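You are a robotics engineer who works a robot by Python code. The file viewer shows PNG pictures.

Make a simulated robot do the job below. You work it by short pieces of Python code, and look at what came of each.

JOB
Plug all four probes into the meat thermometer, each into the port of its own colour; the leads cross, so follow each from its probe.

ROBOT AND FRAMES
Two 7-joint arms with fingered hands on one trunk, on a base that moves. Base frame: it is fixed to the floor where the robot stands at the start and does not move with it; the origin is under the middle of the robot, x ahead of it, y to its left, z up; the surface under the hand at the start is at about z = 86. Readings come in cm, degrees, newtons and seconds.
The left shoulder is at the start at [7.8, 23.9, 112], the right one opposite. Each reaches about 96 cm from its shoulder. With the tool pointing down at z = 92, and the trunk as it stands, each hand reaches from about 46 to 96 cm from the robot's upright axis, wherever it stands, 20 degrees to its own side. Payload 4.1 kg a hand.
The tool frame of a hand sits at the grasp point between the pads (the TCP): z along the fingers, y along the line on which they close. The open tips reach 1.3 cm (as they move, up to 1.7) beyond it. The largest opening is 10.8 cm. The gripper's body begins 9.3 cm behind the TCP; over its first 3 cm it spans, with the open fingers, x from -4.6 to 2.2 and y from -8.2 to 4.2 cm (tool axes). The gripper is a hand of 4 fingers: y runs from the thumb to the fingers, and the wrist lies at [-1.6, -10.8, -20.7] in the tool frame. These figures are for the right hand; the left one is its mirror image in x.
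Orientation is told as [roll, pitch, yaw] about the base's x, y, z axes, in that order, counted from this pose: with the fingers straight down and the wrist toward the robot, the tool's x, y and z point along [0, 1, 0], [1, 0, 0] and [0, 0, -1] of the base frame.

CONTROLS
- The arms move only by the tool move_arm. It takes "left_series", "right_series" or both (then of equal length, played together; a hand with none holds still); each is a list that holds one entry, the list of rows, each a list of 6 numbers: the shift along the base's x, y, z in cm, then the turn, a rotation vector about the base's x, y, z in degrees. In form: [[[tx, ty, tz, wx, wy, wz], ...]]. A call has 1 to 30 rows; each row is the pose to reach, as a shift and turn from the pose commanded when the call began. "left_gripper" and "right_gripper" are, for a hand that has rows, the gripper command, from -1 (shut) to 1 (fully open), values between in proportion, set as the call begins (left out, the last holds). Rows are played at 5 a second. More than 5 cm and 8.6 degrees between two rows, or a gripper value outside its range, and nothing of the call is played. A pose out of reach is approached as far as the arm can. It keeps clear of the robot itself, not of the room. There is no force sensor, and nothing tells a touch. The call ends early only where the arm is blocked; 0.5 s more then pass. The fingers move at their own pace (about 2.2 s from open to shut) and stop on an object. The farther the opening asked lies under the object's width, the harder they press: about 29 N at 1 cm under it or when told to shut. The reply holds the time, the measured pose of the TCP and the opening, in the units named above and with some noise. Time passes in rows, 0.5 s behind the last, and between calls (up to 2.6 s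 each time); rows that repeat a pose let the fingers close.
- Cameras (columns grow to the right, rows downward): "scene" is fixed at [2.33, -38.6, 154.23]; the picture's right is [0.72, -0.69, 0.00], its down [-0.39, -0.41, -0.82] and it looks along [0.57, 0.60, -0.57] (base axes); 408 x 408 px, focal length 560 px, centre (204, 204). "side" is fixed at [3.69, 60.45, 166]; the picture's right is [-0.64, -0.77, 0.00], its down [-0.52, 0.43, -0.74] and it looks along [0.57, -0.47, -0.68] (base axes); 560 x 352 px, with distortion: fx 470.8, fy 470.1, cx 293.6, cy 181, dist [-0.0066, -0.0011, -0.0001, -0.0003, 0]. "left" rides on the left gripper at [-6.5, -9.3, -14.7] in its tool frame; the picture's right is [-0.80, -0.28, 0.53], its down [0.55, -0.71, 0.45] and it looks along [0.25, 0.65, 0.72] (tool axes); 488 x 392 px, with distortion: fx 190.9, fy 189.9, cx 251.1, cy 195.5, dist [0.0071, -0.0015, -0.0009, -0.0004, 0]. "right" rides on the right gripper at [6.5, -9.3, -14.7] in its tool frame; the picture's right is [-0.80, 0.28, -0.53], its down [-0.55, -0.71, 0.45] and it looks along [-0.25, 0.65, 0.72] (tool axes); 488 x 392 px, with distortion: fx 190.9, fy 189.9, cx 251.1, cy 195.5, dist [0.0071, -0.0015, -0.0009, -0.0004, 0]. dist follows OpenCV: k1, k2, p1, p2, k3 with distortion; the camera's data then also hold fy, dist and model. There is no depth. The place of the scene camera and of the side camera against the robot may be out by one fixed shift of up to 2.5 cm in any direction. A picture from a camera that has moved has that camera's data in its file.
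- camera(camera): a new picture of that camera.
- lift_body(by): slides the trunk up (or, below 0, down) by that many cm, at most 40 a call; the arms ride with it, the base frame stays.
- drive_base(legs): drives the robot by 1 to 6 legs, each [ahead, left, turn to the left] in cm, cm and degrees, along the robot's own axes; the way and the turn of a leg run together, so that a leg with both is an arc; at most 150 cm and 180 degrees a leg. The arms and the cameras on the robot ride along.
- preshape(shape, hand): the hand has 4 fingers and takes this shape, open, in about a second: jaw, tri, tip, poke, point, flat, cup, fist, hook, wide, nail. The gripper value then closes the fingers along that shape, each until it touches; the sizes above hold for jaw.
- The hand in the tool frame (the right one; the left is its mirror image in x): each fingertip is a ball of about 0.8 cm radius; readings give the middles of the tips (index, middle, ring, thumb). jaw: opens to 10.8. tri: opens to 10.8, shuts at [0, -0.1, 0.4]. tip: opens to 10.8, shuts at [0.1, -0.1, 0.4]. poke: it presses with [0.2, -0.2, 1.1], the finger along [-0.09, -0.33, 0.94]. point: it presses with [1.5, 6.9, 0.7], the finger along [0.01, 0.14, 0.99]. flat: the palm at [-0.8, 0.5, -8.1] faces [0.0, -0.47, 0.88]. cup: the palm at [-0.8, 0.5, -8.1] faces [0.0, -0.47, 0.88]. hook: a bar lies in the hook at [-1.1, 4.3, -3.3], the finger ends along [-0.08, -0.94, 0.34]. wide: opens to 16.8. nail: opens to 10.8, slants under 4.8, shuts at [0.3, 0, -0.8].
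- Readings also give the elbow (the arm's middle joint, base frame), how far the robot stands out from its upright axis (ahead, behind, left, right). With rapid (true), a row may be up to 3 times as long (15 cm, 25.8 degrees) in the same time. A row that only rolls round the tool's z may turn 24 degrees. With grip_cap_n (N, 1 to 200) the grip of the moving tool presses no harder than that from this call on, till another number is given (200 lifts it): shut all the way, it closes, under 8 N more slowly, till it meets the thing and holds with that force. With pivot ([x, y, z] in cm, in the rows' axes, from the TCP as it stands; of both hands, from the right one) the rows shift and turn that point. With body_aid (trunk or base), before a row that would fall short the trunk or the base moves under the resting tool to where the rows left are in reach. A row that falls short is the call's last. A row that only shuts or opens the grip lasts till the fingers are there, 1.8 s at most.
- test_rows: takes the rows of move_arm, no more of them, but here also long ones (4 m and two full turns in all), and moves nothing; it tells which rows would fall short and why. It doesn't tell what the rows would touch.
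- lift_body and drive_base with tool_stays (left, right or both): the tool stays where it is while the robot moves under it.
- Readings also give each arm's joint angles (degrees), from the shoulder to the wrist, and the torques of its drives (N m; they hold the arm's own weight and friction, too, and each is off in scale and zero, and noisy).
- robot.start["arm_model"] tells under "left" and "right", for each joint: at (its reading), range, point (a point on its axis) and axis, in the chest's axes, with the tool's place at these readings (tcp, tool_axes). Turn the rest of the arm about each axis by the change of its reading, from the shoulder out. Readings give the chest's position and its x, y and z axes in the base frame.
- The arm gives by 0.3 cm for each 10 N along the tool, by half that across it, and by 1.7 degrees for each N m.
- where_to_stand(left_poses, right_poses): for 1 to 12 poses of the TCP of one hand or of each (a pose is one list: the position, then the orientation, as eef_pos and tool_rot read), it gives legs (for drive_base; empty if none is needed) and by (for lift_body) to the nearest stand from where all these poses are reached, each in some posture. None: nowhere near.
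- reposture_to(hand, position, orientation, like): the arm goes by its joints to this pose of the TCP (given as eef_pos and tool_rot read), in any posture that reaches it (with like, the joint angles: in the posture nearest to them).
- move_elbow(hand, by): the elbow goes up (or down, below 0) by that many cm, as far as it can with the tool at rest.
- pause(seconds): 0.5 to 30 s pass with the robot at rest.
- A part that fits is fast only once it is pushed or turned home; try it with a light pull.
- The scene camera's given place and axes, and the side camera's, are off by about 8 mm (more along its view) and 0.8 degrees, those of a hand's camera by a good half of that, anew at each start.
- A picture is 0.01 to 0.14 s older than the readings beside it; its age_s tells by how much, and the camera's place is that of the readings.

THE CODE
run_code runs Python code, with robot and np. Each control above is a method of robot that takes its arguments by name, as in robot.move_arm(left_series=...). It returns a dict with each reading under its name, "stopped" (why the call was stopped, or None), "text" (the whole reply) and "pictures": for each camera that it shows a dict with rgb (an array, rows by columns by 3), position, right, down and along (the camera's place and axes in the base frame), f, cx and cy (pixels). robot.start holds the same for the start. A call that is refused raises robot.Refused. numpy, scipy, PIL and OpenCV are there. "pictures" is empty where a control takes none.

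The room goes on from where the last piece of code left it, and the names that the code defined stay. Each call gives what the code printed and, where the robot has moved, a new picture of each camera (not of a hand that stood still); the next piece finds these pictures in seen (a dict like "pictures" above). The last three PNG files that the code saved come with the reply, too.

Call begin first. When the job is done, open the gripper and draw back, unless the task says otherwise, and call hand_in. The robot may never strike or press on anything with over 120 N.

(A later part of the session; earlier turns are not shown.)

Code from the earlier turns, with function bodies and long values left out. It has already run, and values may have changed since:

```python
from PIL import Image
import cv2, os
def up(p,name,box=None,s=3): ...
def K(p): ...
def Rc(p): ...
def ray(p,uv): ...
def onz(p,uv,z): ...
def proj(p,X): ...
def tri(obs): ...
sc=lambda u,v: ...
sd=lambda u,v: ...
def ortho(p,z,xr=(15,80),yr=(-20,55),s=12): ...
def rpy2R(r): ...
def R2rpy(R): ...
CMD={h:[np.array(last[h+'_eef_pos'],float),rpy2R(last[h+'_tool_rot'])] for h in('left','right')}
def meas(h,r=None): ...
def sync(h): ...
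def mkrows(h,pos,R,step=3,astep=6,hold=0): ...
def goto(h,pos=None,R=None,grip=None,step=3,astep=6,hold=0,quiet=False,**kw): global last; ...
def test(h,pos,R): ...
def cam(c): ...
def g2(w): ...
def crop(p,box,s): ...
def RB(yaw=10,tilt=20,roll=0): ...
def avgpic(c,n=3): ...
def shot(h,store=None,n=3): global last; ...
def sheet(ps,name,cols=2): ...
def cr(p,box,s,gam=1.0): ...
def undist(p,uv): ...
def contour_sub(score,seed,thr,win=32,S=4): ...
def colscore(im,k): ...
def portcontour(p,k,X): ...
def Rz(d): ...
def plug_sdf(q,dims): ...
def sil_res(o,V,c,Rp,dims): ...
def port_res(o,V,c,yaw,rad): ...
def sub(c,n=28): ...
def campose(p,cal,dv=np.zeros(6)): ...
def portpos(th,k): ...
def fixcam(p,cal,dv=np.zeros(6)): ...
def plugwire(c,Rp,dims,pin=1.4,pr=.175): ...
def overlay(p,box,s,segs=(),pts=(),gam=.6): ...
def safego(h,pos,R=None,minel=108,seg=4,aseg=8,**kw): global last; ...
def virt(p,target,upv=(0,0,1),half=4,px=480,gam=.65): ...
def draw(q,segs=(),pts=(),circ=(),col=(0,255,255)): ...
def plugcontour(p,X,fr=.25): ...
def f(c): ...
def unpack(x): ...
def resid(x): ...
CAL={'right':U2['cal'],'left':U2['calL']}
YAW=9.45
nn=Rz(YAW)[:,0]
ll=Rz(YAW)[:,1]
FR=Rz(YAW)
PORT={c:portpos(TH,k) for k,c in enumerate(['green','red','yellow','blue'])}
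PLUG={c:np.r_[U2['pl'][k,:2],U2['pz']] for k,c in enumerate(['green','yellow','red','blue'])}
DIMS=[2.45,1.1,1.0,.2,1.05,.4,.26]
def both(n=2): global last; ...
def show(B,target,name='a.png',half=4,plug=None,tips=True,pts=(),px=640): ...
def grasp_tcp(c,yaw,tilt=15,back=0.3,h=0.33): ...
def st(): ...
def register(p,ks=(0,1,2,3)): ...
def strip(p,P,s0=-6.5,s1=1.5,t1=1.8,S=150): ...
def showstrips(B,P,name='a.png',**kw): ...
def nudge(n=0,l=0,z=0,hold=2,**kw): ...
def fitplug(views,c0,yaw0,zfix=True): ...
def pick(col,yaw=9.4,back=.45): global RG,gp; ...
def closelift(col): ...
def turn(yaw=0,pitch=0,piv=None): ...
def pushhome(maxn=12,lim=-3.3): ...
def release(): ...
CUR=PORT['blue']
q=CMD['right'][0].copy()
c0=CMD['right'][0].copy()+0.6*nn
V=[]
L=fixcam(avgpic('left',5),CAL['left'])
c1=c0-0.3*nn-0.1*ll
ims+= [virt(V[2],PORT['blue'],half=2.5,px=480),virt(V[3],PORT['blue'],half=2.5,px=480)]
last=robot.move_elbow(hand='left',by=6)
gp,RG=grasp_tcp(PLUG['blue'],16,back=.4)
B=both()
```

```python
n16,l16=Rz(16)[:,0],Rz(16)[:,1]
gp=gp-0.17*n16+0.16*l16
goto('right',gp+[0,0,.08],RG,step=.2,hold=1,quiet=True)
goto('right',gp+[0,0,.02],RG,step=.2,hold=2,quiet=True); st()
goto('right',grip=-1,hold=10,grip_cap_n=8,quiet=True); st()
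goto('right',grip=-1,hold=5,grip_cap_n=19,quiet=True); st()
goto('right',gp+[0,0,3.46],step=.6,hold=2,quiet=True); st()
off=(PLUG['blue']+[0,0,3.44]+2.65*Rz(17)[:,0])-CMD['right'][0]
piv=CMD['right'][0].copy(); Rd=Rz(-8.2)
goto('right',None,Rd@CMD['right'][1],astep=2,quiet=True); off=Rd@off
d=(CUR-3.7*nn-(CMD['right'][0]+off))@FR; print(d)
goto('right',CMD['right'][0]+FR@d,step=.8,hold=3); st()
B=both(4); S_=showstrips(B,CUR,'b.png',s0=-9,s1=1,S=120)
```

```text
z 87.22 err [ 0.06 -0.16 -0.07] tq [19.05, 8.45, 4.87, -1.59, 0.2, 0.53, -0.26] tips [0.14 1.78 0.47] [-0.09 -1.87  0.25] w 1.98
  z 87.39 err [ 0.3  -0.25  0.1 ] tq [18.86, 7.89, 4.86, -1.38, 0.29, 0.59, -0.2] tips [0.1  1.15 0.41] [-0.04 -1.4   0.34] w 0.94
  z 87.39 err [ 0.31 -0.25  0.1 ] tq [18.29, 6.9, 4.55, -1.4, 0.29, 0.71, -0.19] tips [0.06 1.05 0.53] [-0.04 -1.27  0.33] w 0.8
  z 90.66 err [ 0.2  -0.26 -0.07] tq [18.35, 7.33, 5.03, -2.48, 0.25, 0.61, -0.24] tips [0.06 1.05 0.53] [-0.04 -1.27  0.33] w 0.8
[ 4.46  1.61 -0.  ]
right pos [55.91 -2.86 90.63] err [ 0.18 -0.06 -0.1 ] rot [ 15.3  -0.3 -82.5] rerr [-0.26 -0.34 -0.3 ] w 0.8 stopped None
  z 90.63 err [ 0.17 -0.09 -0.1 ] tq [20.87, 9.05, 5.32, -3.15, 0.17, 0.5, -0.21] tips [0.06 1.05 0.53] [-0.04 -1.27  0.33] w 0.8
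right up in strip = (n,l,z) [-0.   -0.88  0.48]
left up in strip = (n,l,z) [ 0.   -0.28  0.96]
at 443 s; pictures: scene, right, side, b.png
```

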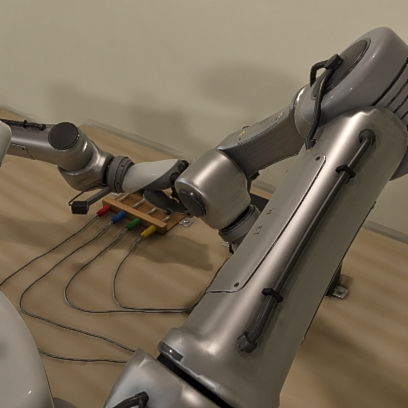

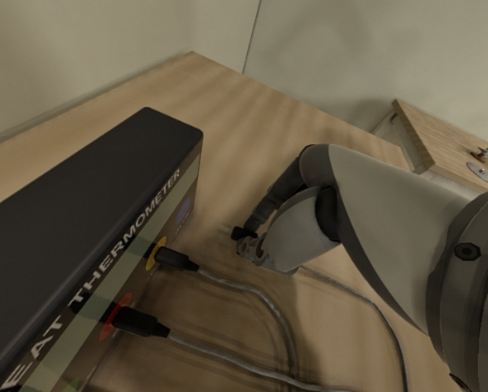

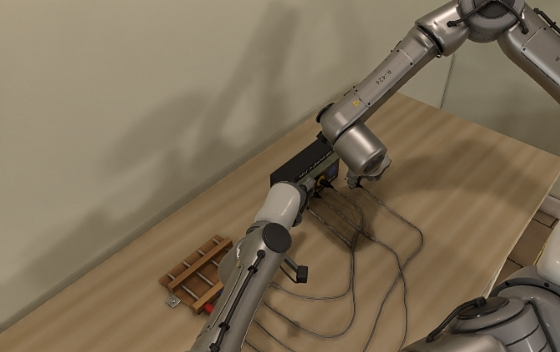

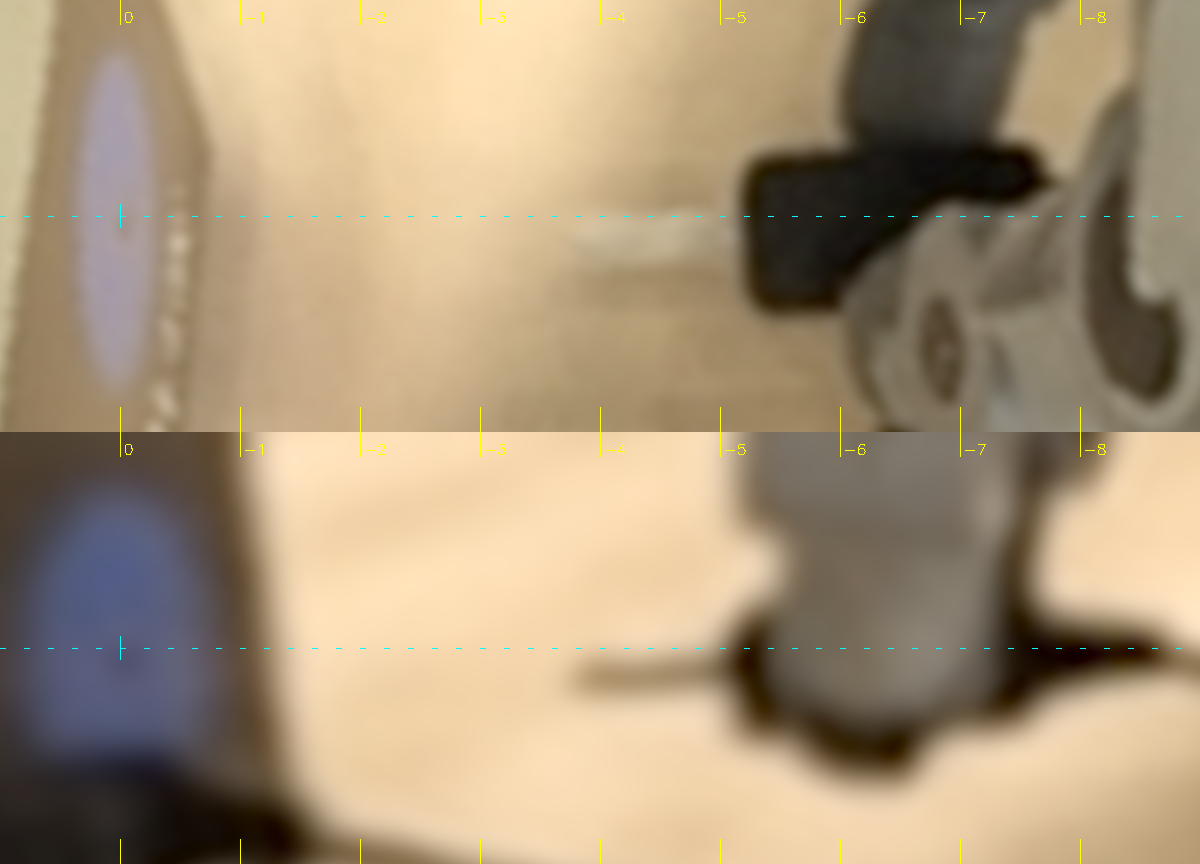

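```python
turn(-1.3,3.0)
nudge(0.8,-.10,.13,hold=3)
B=both(4); S_=showstrips(B,CUR,'a.png',s0=-9,s1=1,S=120)
nudge(2.2,0,0,hold=3)
B=both(4); S_=showstrips(B,CUR,'b.png')
```

```text
pos-port [-6.07 -0.1   0.56] err [ 0.19 -0.23 -0.1 ] rot [18.1, 0.1, -83.6] tq [20.43, 8.87, 5.57, -2.76, 0.15, 0.57, -0.19] w 0.8
right up in strip = (n,l,z) [ 0.   -0.88  0.47]
left up in strip = (n,l,z) [-0.   -0.28  0.96]
pos-port [-3.87  0.06  0.61] err [ 0.19 -0.07 -0.05] rot [18.1, 0.1, -83.6] tq [21.0, 8.84, 5.18, -3.07, 0.21, 0.64, -0.25] w 0.72
right up in strip = (n,l,z) [ 0.   -0.88  0.47]
left up in strip = (n,l,z) [ 0.   -0.28  0.96]
at 449 s; pictures: scene, right, side, a.png, b.png
```

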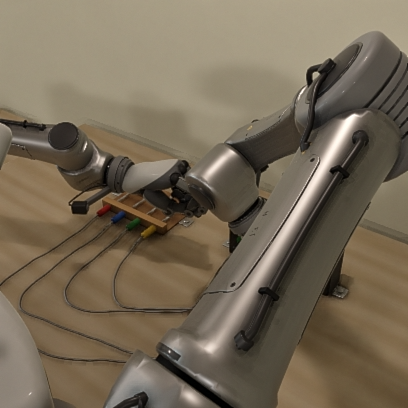

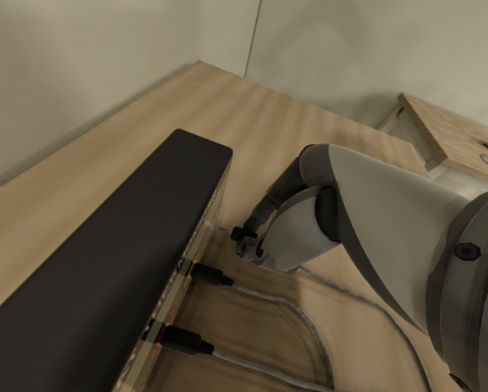

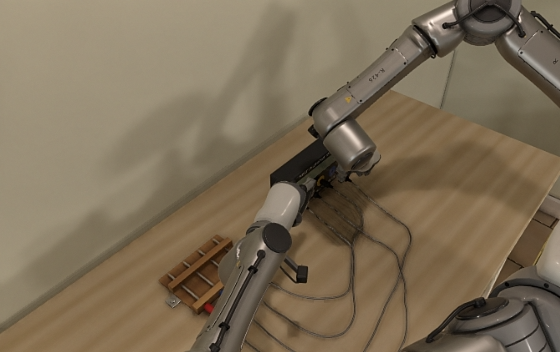

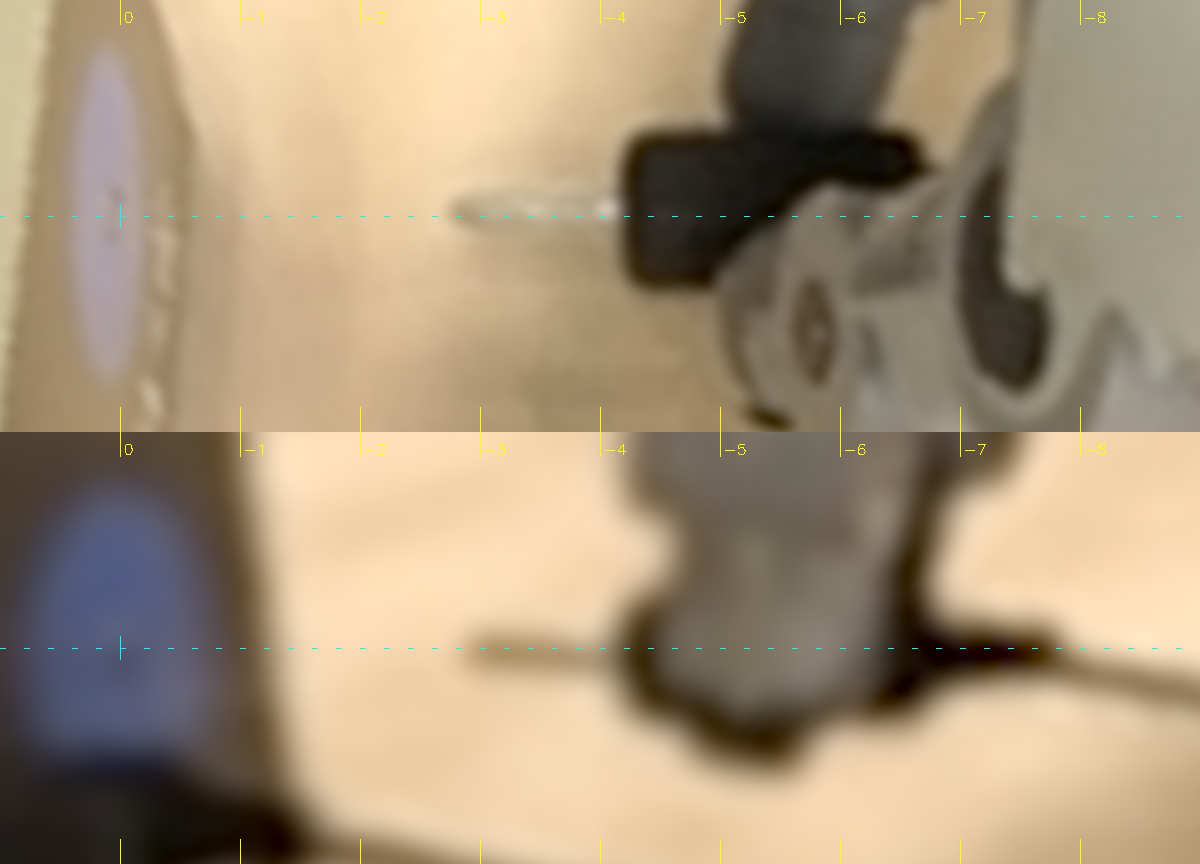

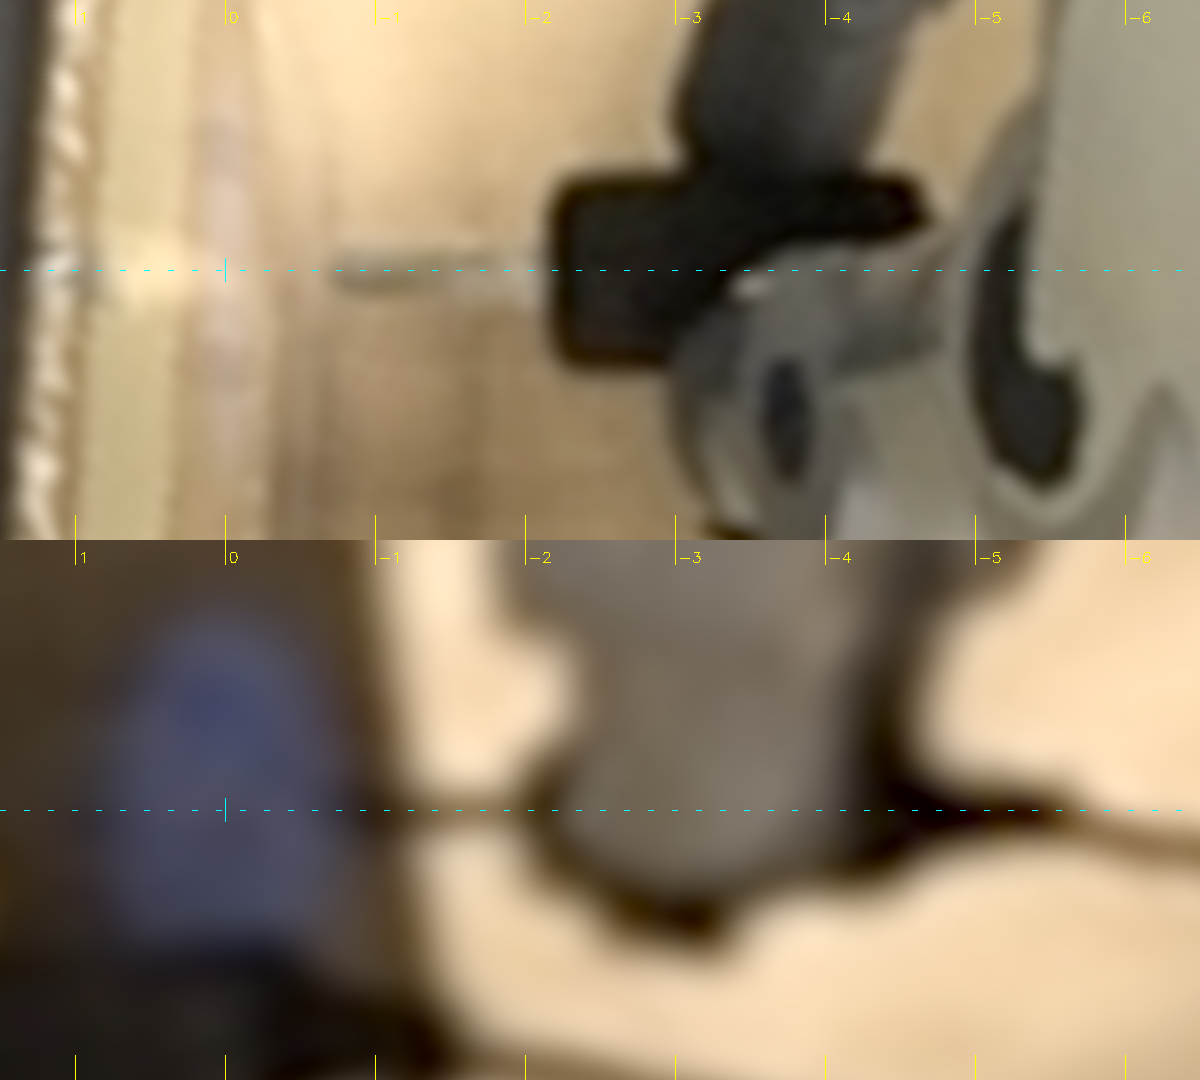

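```python
nudge(.55,-.02,-.03)
for i in range(5):
    nudge(.15)
    if last['right_joint torques'][4]<-0.9: break
B=both(4); S_=showstrips(B,CUR,'b.png')
```

```text
pos-port [-3.29 -0.13  0.6 ] err [ 0.22 -0.25 -0.03] rot [18.1, 0.1, -83.6] tq [21.32, 8.84, 5.14, -3.19, 0.14, 0.45, -0.27] w 0.74
pos-port [-3.21 -0.18  0.61] err [ 0.15 -0.29 -0.02] rot [18.1, 0.1, -83.6] tq [21.23, 9.15, 5.0, -3.1, 0.12, 0.54, -0.26] w 0.66
pos-port [-2.95  0.03  0.69] err [ 0.26 -0.08  0.06] rot [18.1, 0.1, -83.6] tq [20.82, 8.73, 5.62, -3.67, 0.14, 0.55, -0.26] w 0.62
pos-port [-2.92 -0.14  0.69] err [ 0.14 -0.26  0.06] rot [18.1, 0.1, -83.6] tq [21.49, 9.61, 5.32, -3.85, -0.11, 0.46, -0.18] w 0.71
pos-port [-2.82 -0.09  0.68] err [ 0.09 -0.21  0.05] rot [18.0, 0.1, -83.5] tq [21.02, 9.34, 4.7, -4.15, -0.44, 0.37, -0.12] w 0.71
pos-port [-2.63 -0.06  0.69] err [ 0.13 -0.18  0.06] rot [18.1, 0.1, -83.6] tq [21.99, 9.71, 4.86, -4.01, -0.39, 0.29, -0.1] w 0.64
right up in strip = (n,l,z) [ 0.   -0.88  0.47]
left up in strip = (n,l,z) [ 0.   -0.28  0.96]
at 456 s; pictures: scene, right, side, b.png
```

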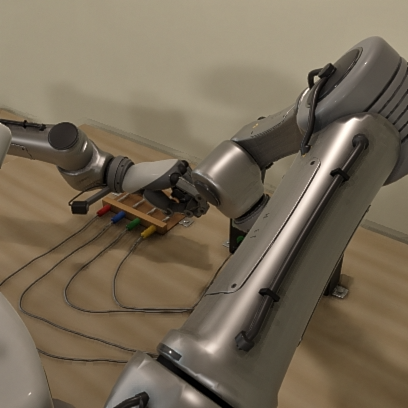

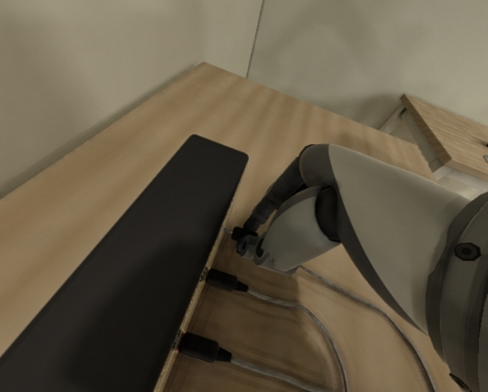

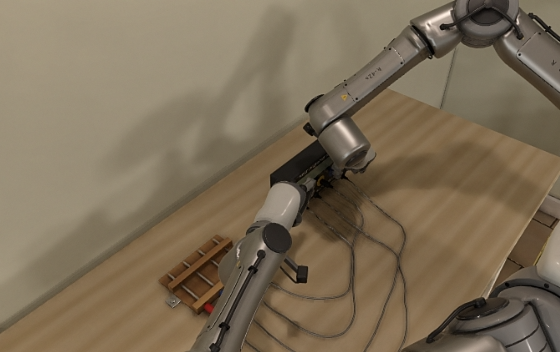

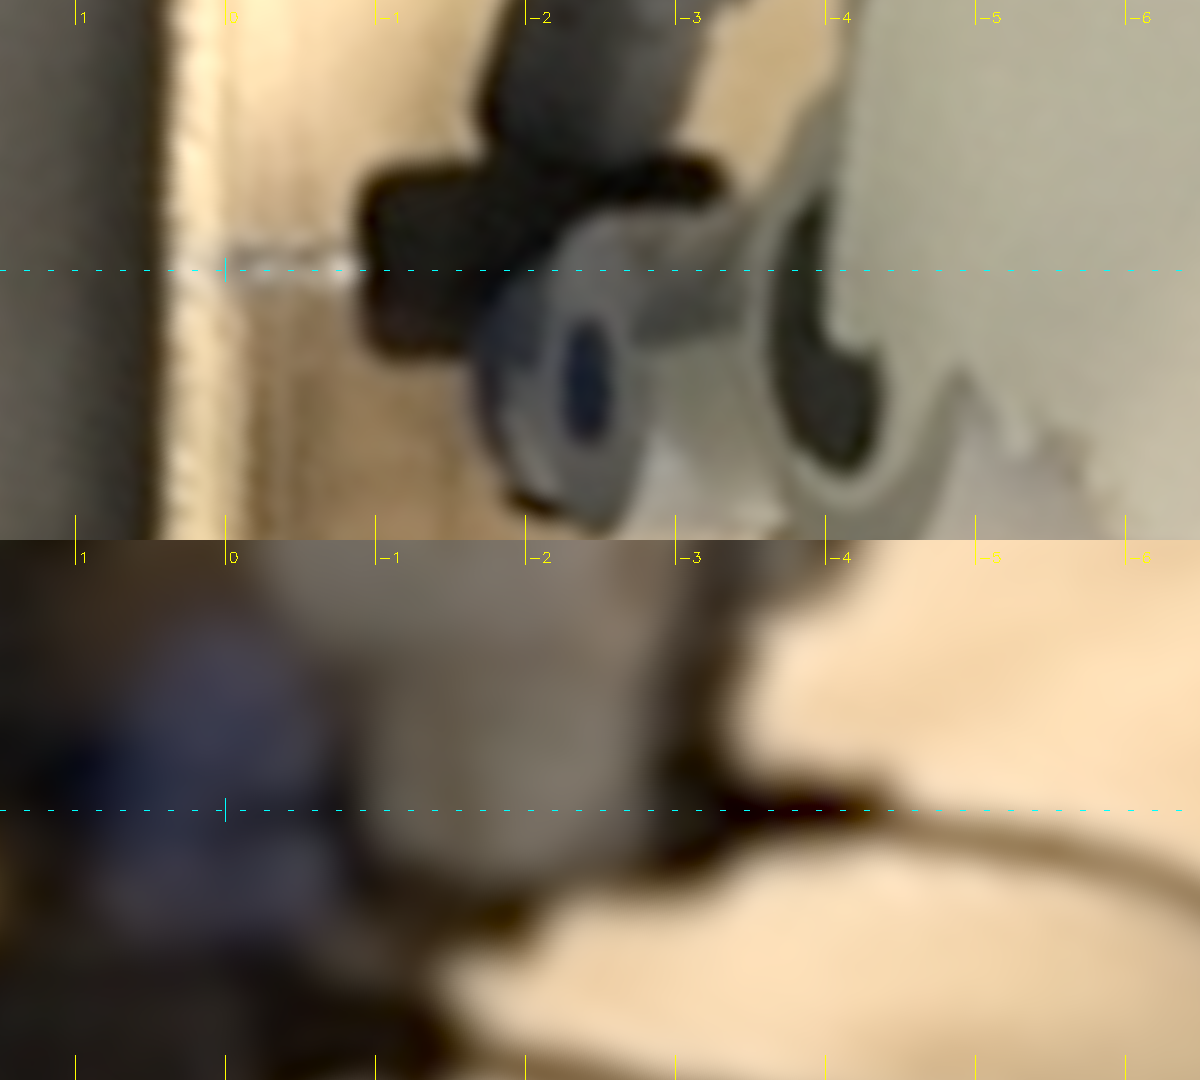

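```python
nudge(.15,.03,-.03)
nudge(0,0,0,hold=3,grip=-1,grip_cap_n=24)
for i in range(4):
    nudge(.15)
    if last['right_joint torques'][4]<-2.7: break
B=both(4); S_=showstrips(B,CUR,'b.png')
```

```text
pos-port [-2.53  0.06  0.62] err [ 0.08 -0.09  0.02] rot [18.1, 0.1, -83.6] tq [21.92, 9.11, 5.08, -4.09, -0.4, 0.3, -0.16] w 0.64
pos-port [-2.49  0.04  0.66] err [ 0.12 -0.11  0.06] rot [18.1, 0.1, -83.6] tq [21.56, 9.84, 4.66, -4.38, -0.44, 0.32, -0.24] w 0.6
pos-port [-2.5  -0.06  0.62] err [-0.04 -0.21  0.02] rot [18.0, 0.1, -83.6] tq [21.55, 9.6, 4.27, -4.52, -0.64, 0.32, -0.11] w 0.6
pos-port [-2.27 -0.13  0.74] err [ 0.04 -0.28  0.14] rot [18.0, 0.1, -83.6] tq [21.97, 9.78, 4.73, -5.25, -0.91, 0.23, -0.06] w 0.59
pos-port [-2.21  0.03  0.53] err [-0.05 -0.11 -0.07] rot [18.0, 0.1, -83.6] tq [22.09, 9.94, 4.83, -6.43, -1.54, -0.1, -0.03] w 0.59
pos-port [-2.16  0.08  0.62] err [-0.15 -0.06  0.02] rot [17.9, 0.0, -83.6] tq [22.12, 10.56, 4.47, -6.62, -2.1, -0.38, 0.16] w 0.59
right up in strip = (n,l,z) [-0.   -0.88  0.47]
left up in strip = (n,l,z) [ 0.   -0.28  0.96]
at 462 s; pictures: scene, right, side, b.png
```

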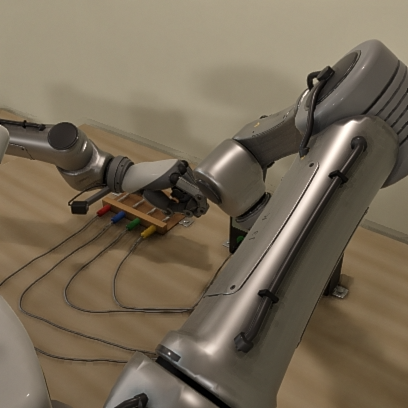

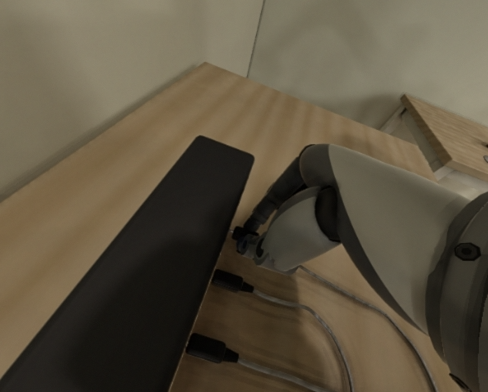

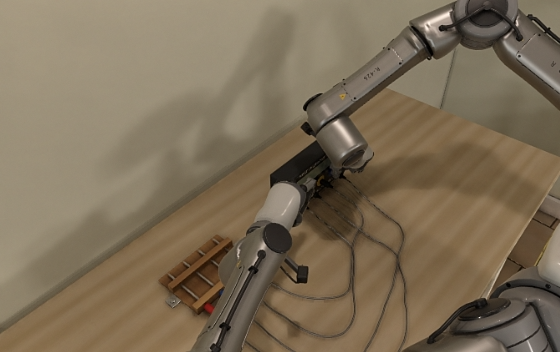

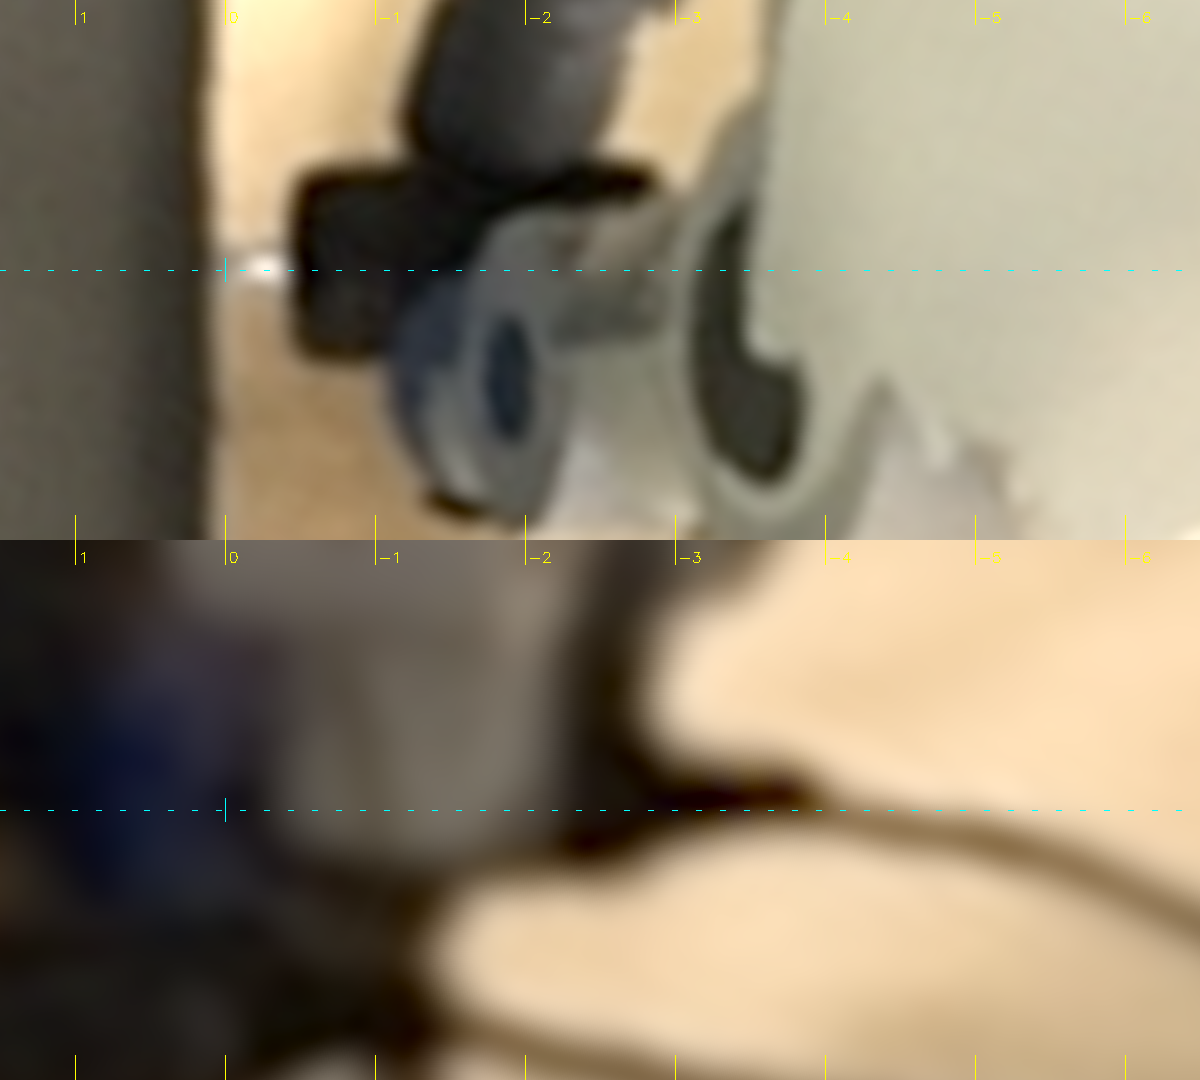

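```python
nudge(.12,.02,-.06)
for i in range(6):
    nudge(.13)
    if last['right_joint torques'][4]<-3.3: break
B=both(4); S_=showstrips(B,CUR,'b.png')
```

```text
pos-port [-1.92 -0.05  0.63] err [-0.03 -0.21  0.09] rot [18.1, 0.1, -83.6] tq [22.09, 9.95, 4.25, -5.41, -1.69, -0.15, 0.07] w 0.59
pos-port [-1.75  0.14  0.64] err [ 0.   -0.03  0.1 ] rot [18.1, 0.1, -83.6] tq [22.12, 10.61, 4.13, -5.93, -1.63, -0.1, 0.02] w 0.59
pos-port [-1.65 -0.07  0.7 ] err [-0.02 -0.24  0.16] rot [17.9, 0.1, -83.6] tq [22.04, 11.5, 4.24, -6.16, -2.13, -0.15, 0.1] w 0.59
pos-port [-1.61 -0.05  0.74] err [-0.11 -0.21  0.2 ] rot [17.8, 0.1, -83.6] tq [23.6, 11.18, 4.18, -7.76, -2.82, -0.29, 0.2] w 0.59
pos-port [-1.6  -0.04  0.72] err [-0.23 -0.2   0.18] rot [17.8, 0.1, -83.6] tq [23.69, 10.99, 4.15, -8.18, -2.79, -0.63, 0.22] w 0.59
pos-port [-1.64 -0.01  0.59] err [-0.4  -0.18  0.05] rot [17.7, 0.0, -83.6] tq [23.83, 11.99, 4.19, -9.14, -3.61, -0.93, 0.37] w 0.59
right up in strip = (n,l,z) [ 0.   -0.88  0.48]
left up in strip = (n,l,z) [ 0.   -0.28  0.96]
at 467 s; pictures: scene, right, side, b.png
```

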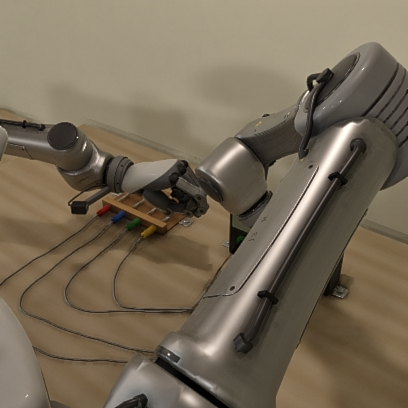

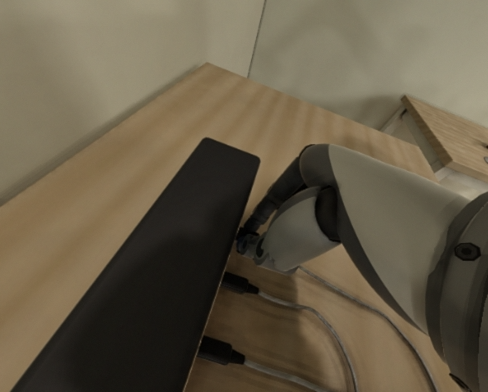

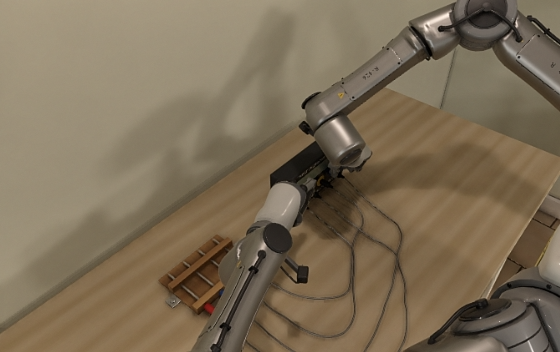

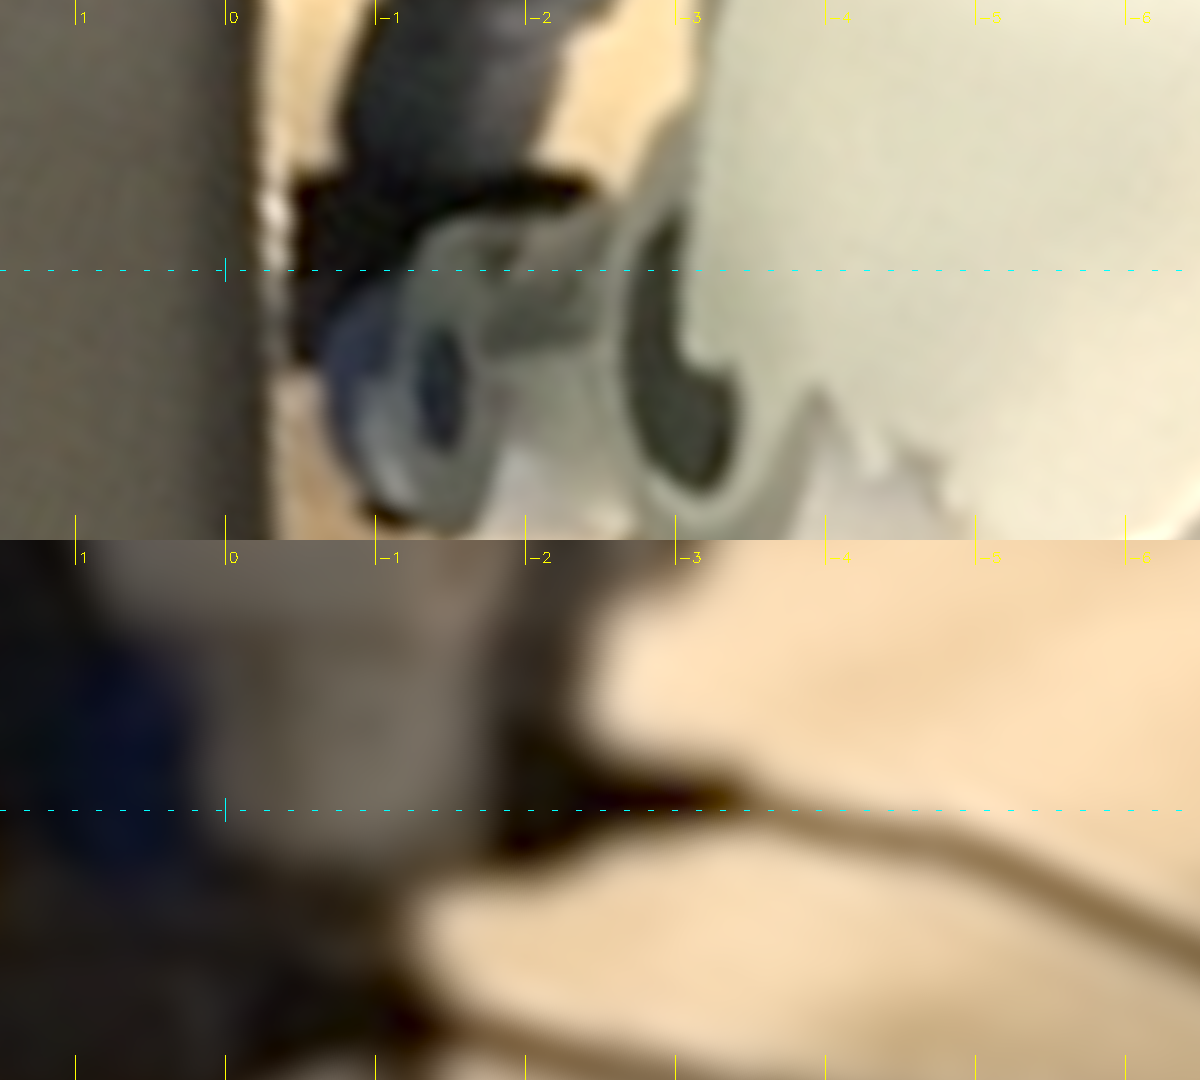

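```python
nudge(-.5)
for i in range(5):
    nudge(-.1)
    if last['right_joint torques'][4]>0.95: break
B=both(4); S_=showstrips(B,CUR,'a.png')
for i in range(8):
    nudge(.3 if i<2 else .12)
    if last['right_joint torques'][4]<-2.8: break
RG=RB(YAW,15)
release()
```

```text
pos-port [-1.71 -0.07  0.56] err [ 0.03 -0.24  0.02] rot [18.0, 0.1, -83.6] tq [22.47, 10.62, 4.46, -5.8, -1.67, -0.03, 0.02] w 0.6
pos-port [-1.72 -0.06  0.55] err [ 0.12 -0.23  0.01] rot [18.0, 0.1, -83.6] tq [22.11, 9.2, 4.28, -5.47, -1.24, -0.08, -0.08] w 0.6
pos-port [-1.74 -0.09  0.55] err [ 0.2  -0.25  0.01] rot [18.1, 0.0, -83.7] tq [20.55, 10.2, 4.02, -4.47, -0.52, 0.47, -0.18] w 0.62
pos-port [-1.69 -0.08  0.54] err [ 0.35 -0.25 -0.  ] rot [18.2, 0.0, -83.7] tq [20.37, 9.51, 4.25, -2.4, 0.21, 0.57, -0.25] w 0.62
pos-port [-1.8  -0.09  0.42] err [ 0.34 -0.25 -0.12] rot [18.2, 0.0, -83.7] tq [19.64, 8.3, 5.24, -1.31, 1.11, 0.86, -0.46] w 0.62
right up in strip = (n,l,z) [-0.   -0.88  0.47]
left up in strip = (n,l,z) [-0.   -0.28  0.96]
pos-port [-1.77  0.04  0.52] err [ 0.07 -0.13 -0.02] rot [18.1, 0.1, -83.5] tq [21.36, 9.05, 4.95, -4.38, -0.59, 0.29, -0.07] w 0.65
pos-port [-1.69 -0.03  0.7 ] err [-0.15 -0.2   0.16] rot [17.9, 0.0, -83.4] tq [22.36, 11.0, 3.83, -6.0, -1.91, -0.04, 0.14] w 0.65
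pos-port [-1.66 -0.02  0.68] err [-0.24 -0.18  0.14] rot [17.9, 0.0, -83.4] tq [23.73, 10.98, 4.36, -8.32, -2.47, -0.3, 0.13] w 0.65
pos-port [-1.63  0.01  0.69] err [-0.34 -0.16  0.15] rot [17.7, 0.0, -83.5] tq [24.47, 11.01, 4.57, -8.01, -3.04, -0.74, 0.21] w 0.65
pos-port [-1.73  0.01  0.66] err [ 0.12 -0.15  0.12] rot [17.9, 0.0, -83.6] tq [21.56, 9.66, 4.99, -4.07, -0.36, 0.12, -0.21] w 0.65
2.37
right pos [58.16 -5.67 96.  ] err [ 0.28 -0.2  -0.06] rot [ 14.9   0.  -80.6] rerr [-0.02  0.1  -0.05] w 2.37 stopped None
right up in strip = (n,l,z) [-0.   -0.96  0.27]
left up in strip = (n,l,z) [-0.   -0.28  0.96]
at 482 s; pictures: scene, right, side, a.png, b.png
```

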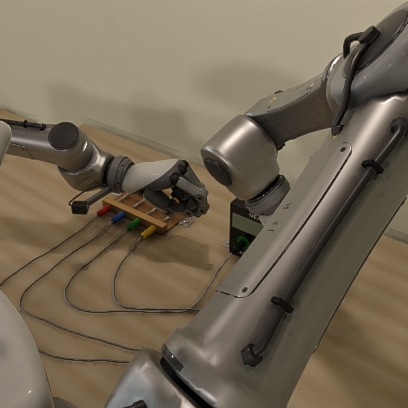

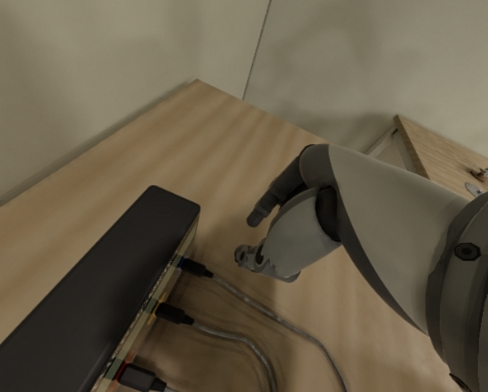

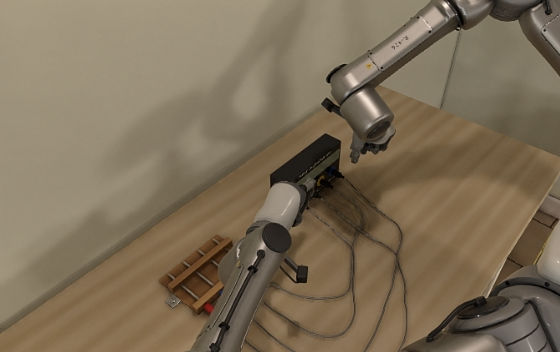

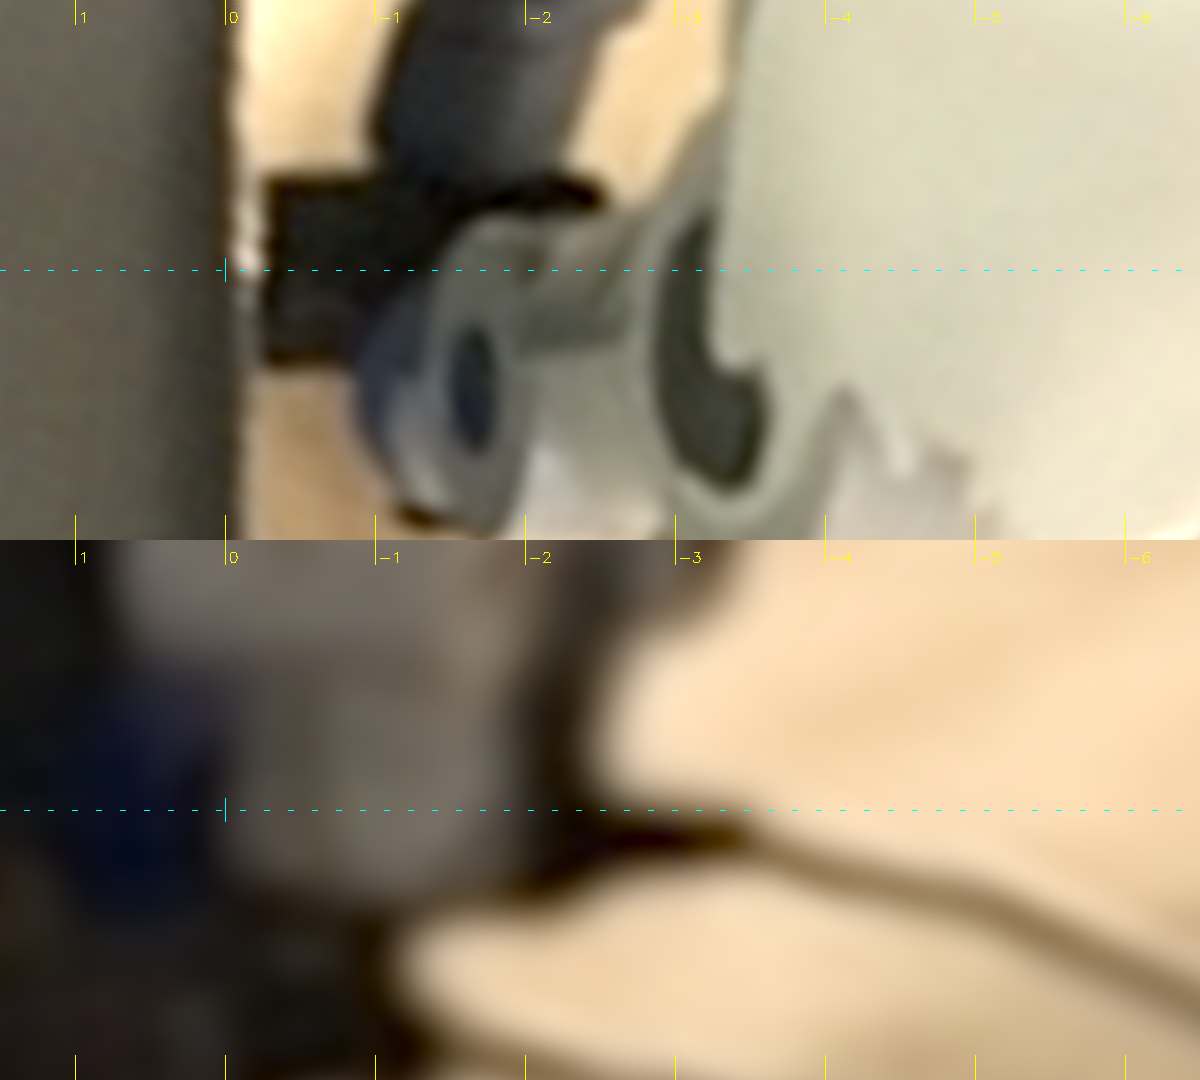

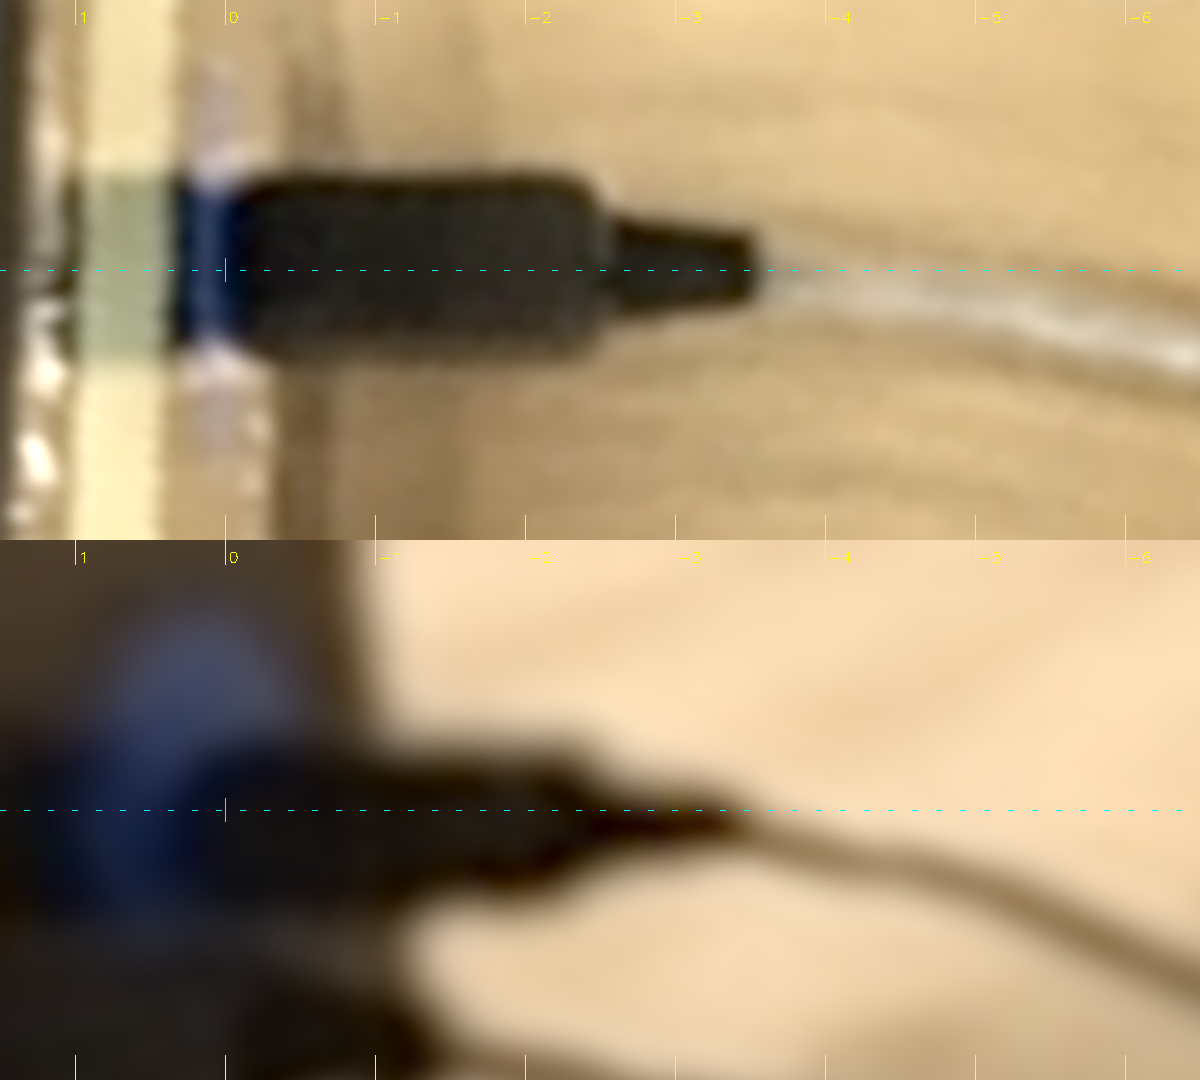

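```python
ok=safego('left',[54,20,104],[0,-45,-60],minel=107,seg=3)
ok=ok and safego('left',[50,40,113],[0,-15,-60],minel=107,seg=4)
ims=[]
for pos,cols in(([57,-4,99],('blue','yellow')),([56,3,99],('red','green'))):
    goto('right',pos,RG,step=2,hold=3); p=fixcam(shot('right',None,3),CAL['right'])
    for c in cols:
        im,s,t,e=strip(p,PORT[c],s0=-5,s1=1.5,t1=1.6,S=100); a=(np.clip(im/np.percentile(im,99.5),0,1)**.7*255).astype(np.uint8).copy()
        for sv in(0,-2.5,-3.6):
            x=int(np.argmin(abs(s-sv))); a[:40,x]=(0,255,255); a[-40:,x]=(0,255,255)
        cv2.putText(a,c,(560,25),0,.7,(255,255,255),2); ims.append(a)
sheet(ims,'a.png',2)
```

```text
left pos [ 53.96  20.18 104.04] err [-0.04  0.18  0.04] rot [  0.1 -45.1 -60. ] rerr [-0.05 -0.11  0.07] w 0.0 stopped None
 elbow [17.0, 60.83, 115.76] joints [38.2, 92.9, -31.1, 131.8, 145.9, -12.0, -49.1]
left pos [ 49.94  39.86 112.91] err [-0.06 -0.14 -0.09] rot [  0.2 -15.1 -59.9] rerr [ 0.01 -0.22  0.15] w 0.0 stopped None
 elbow [9.53, 59.31, 126.88] joints [28.0, 112.3, -9.3, 108.9, 150.8, -59.0, -44.2]
right pos [57.19 -4.19 98.97] err [ 0.19 -0.19 -0.03] rot [ 15.    0.  -80.7] rerr [ 0.    0.   -0.15] w 2.37 stopped None
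right pos [56.25  2.81 99.12] err [ 0.25 -0.19  0.12] rot [ 15.   -0.1 -80.7] rerr [-0.1  -0.02 -0.15] w 2.37 stopped None
at 498 s; pictures: scene, right, left, side, a.png
```

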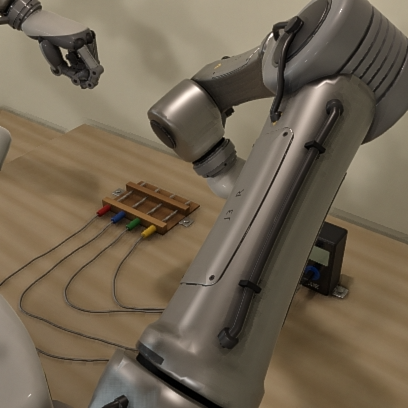

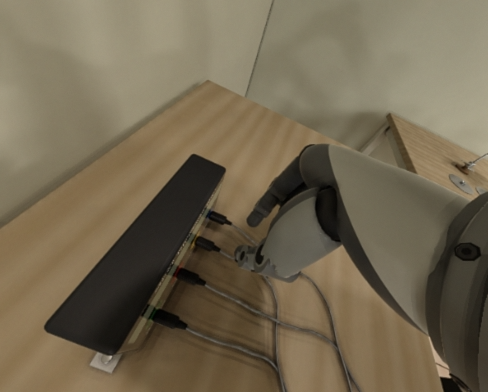

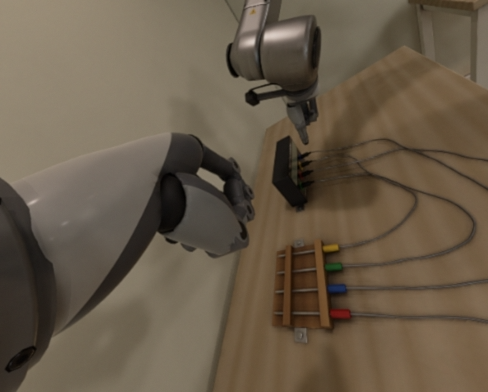

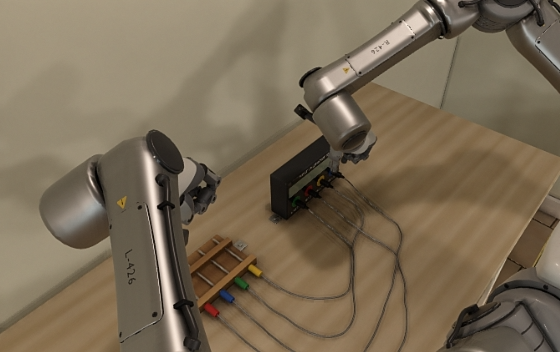

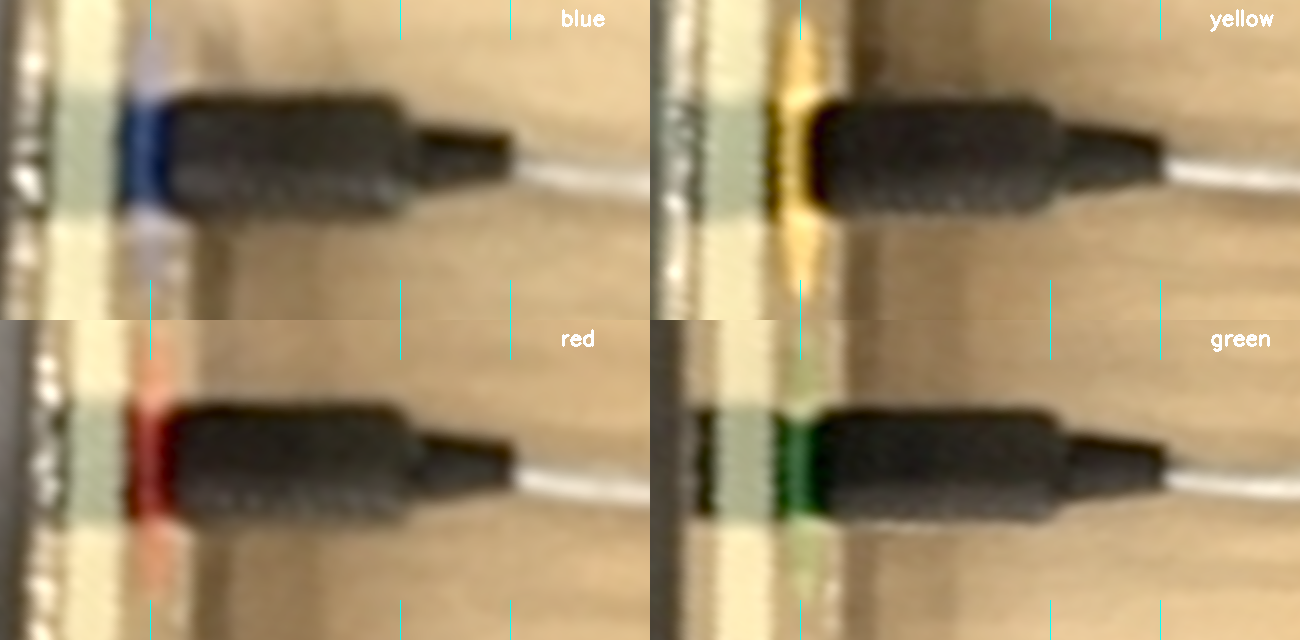

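```python
goto('right',[54,0,108],RG,step=2,quiet=True)
ok=safego('right',[56,-8,116],[0,0,-20],seg=6,aseg=14,grip_cap_n=200)
last=robot.preshape(shape='jaw',hand='right'); last=robot.preshape(shape='jaw',hand='left')
goto('right',grip=1,hold=5); goto('left',grip=1,hold=5)
last=robot.pause(seconds=3)
s=avgpic('side',4); Image.fromarray(cr(s,(180,110,480,352),4,.8).astype(np.uint8)).save('a.png')
s=avgpic('scene',4); Image.fromarray(cr(s,(0,160,380,408),3.2,.8).astype(np.uint8)).save('b.png')
```

```text
right pos [ 56.23  -8.18 116.19] err [ 0.23 -0.18  0.19] rot [  0.1  -0.4 -20.4] rerr [-0.04 -0.41 -0.4 ] w 2.37 stopped None
 elbow [32.55, -36.57, 141.48] joints [133.2, 55.0, -100.9, 99.9, -83.6, 81.4, -92.4]
right pos [ 56.23  -8.22 116.19] err [ 0.23 -0.22  0.19] rot [  0.1  -0.5 -20.4] rerr [-0.08 -0.5  -0.4 ] w 10.48 stopped None
left pos [ 49.98  39.98 112.88] err [-0.02 -0.02 -0.12] rot [  0.2 -15.1 -59.9] rerr [ 0.01 -0.22  0.15] w 10.56 stopped None
at 514 s; pictures: scene, right, left, side, a.png, b.png
```

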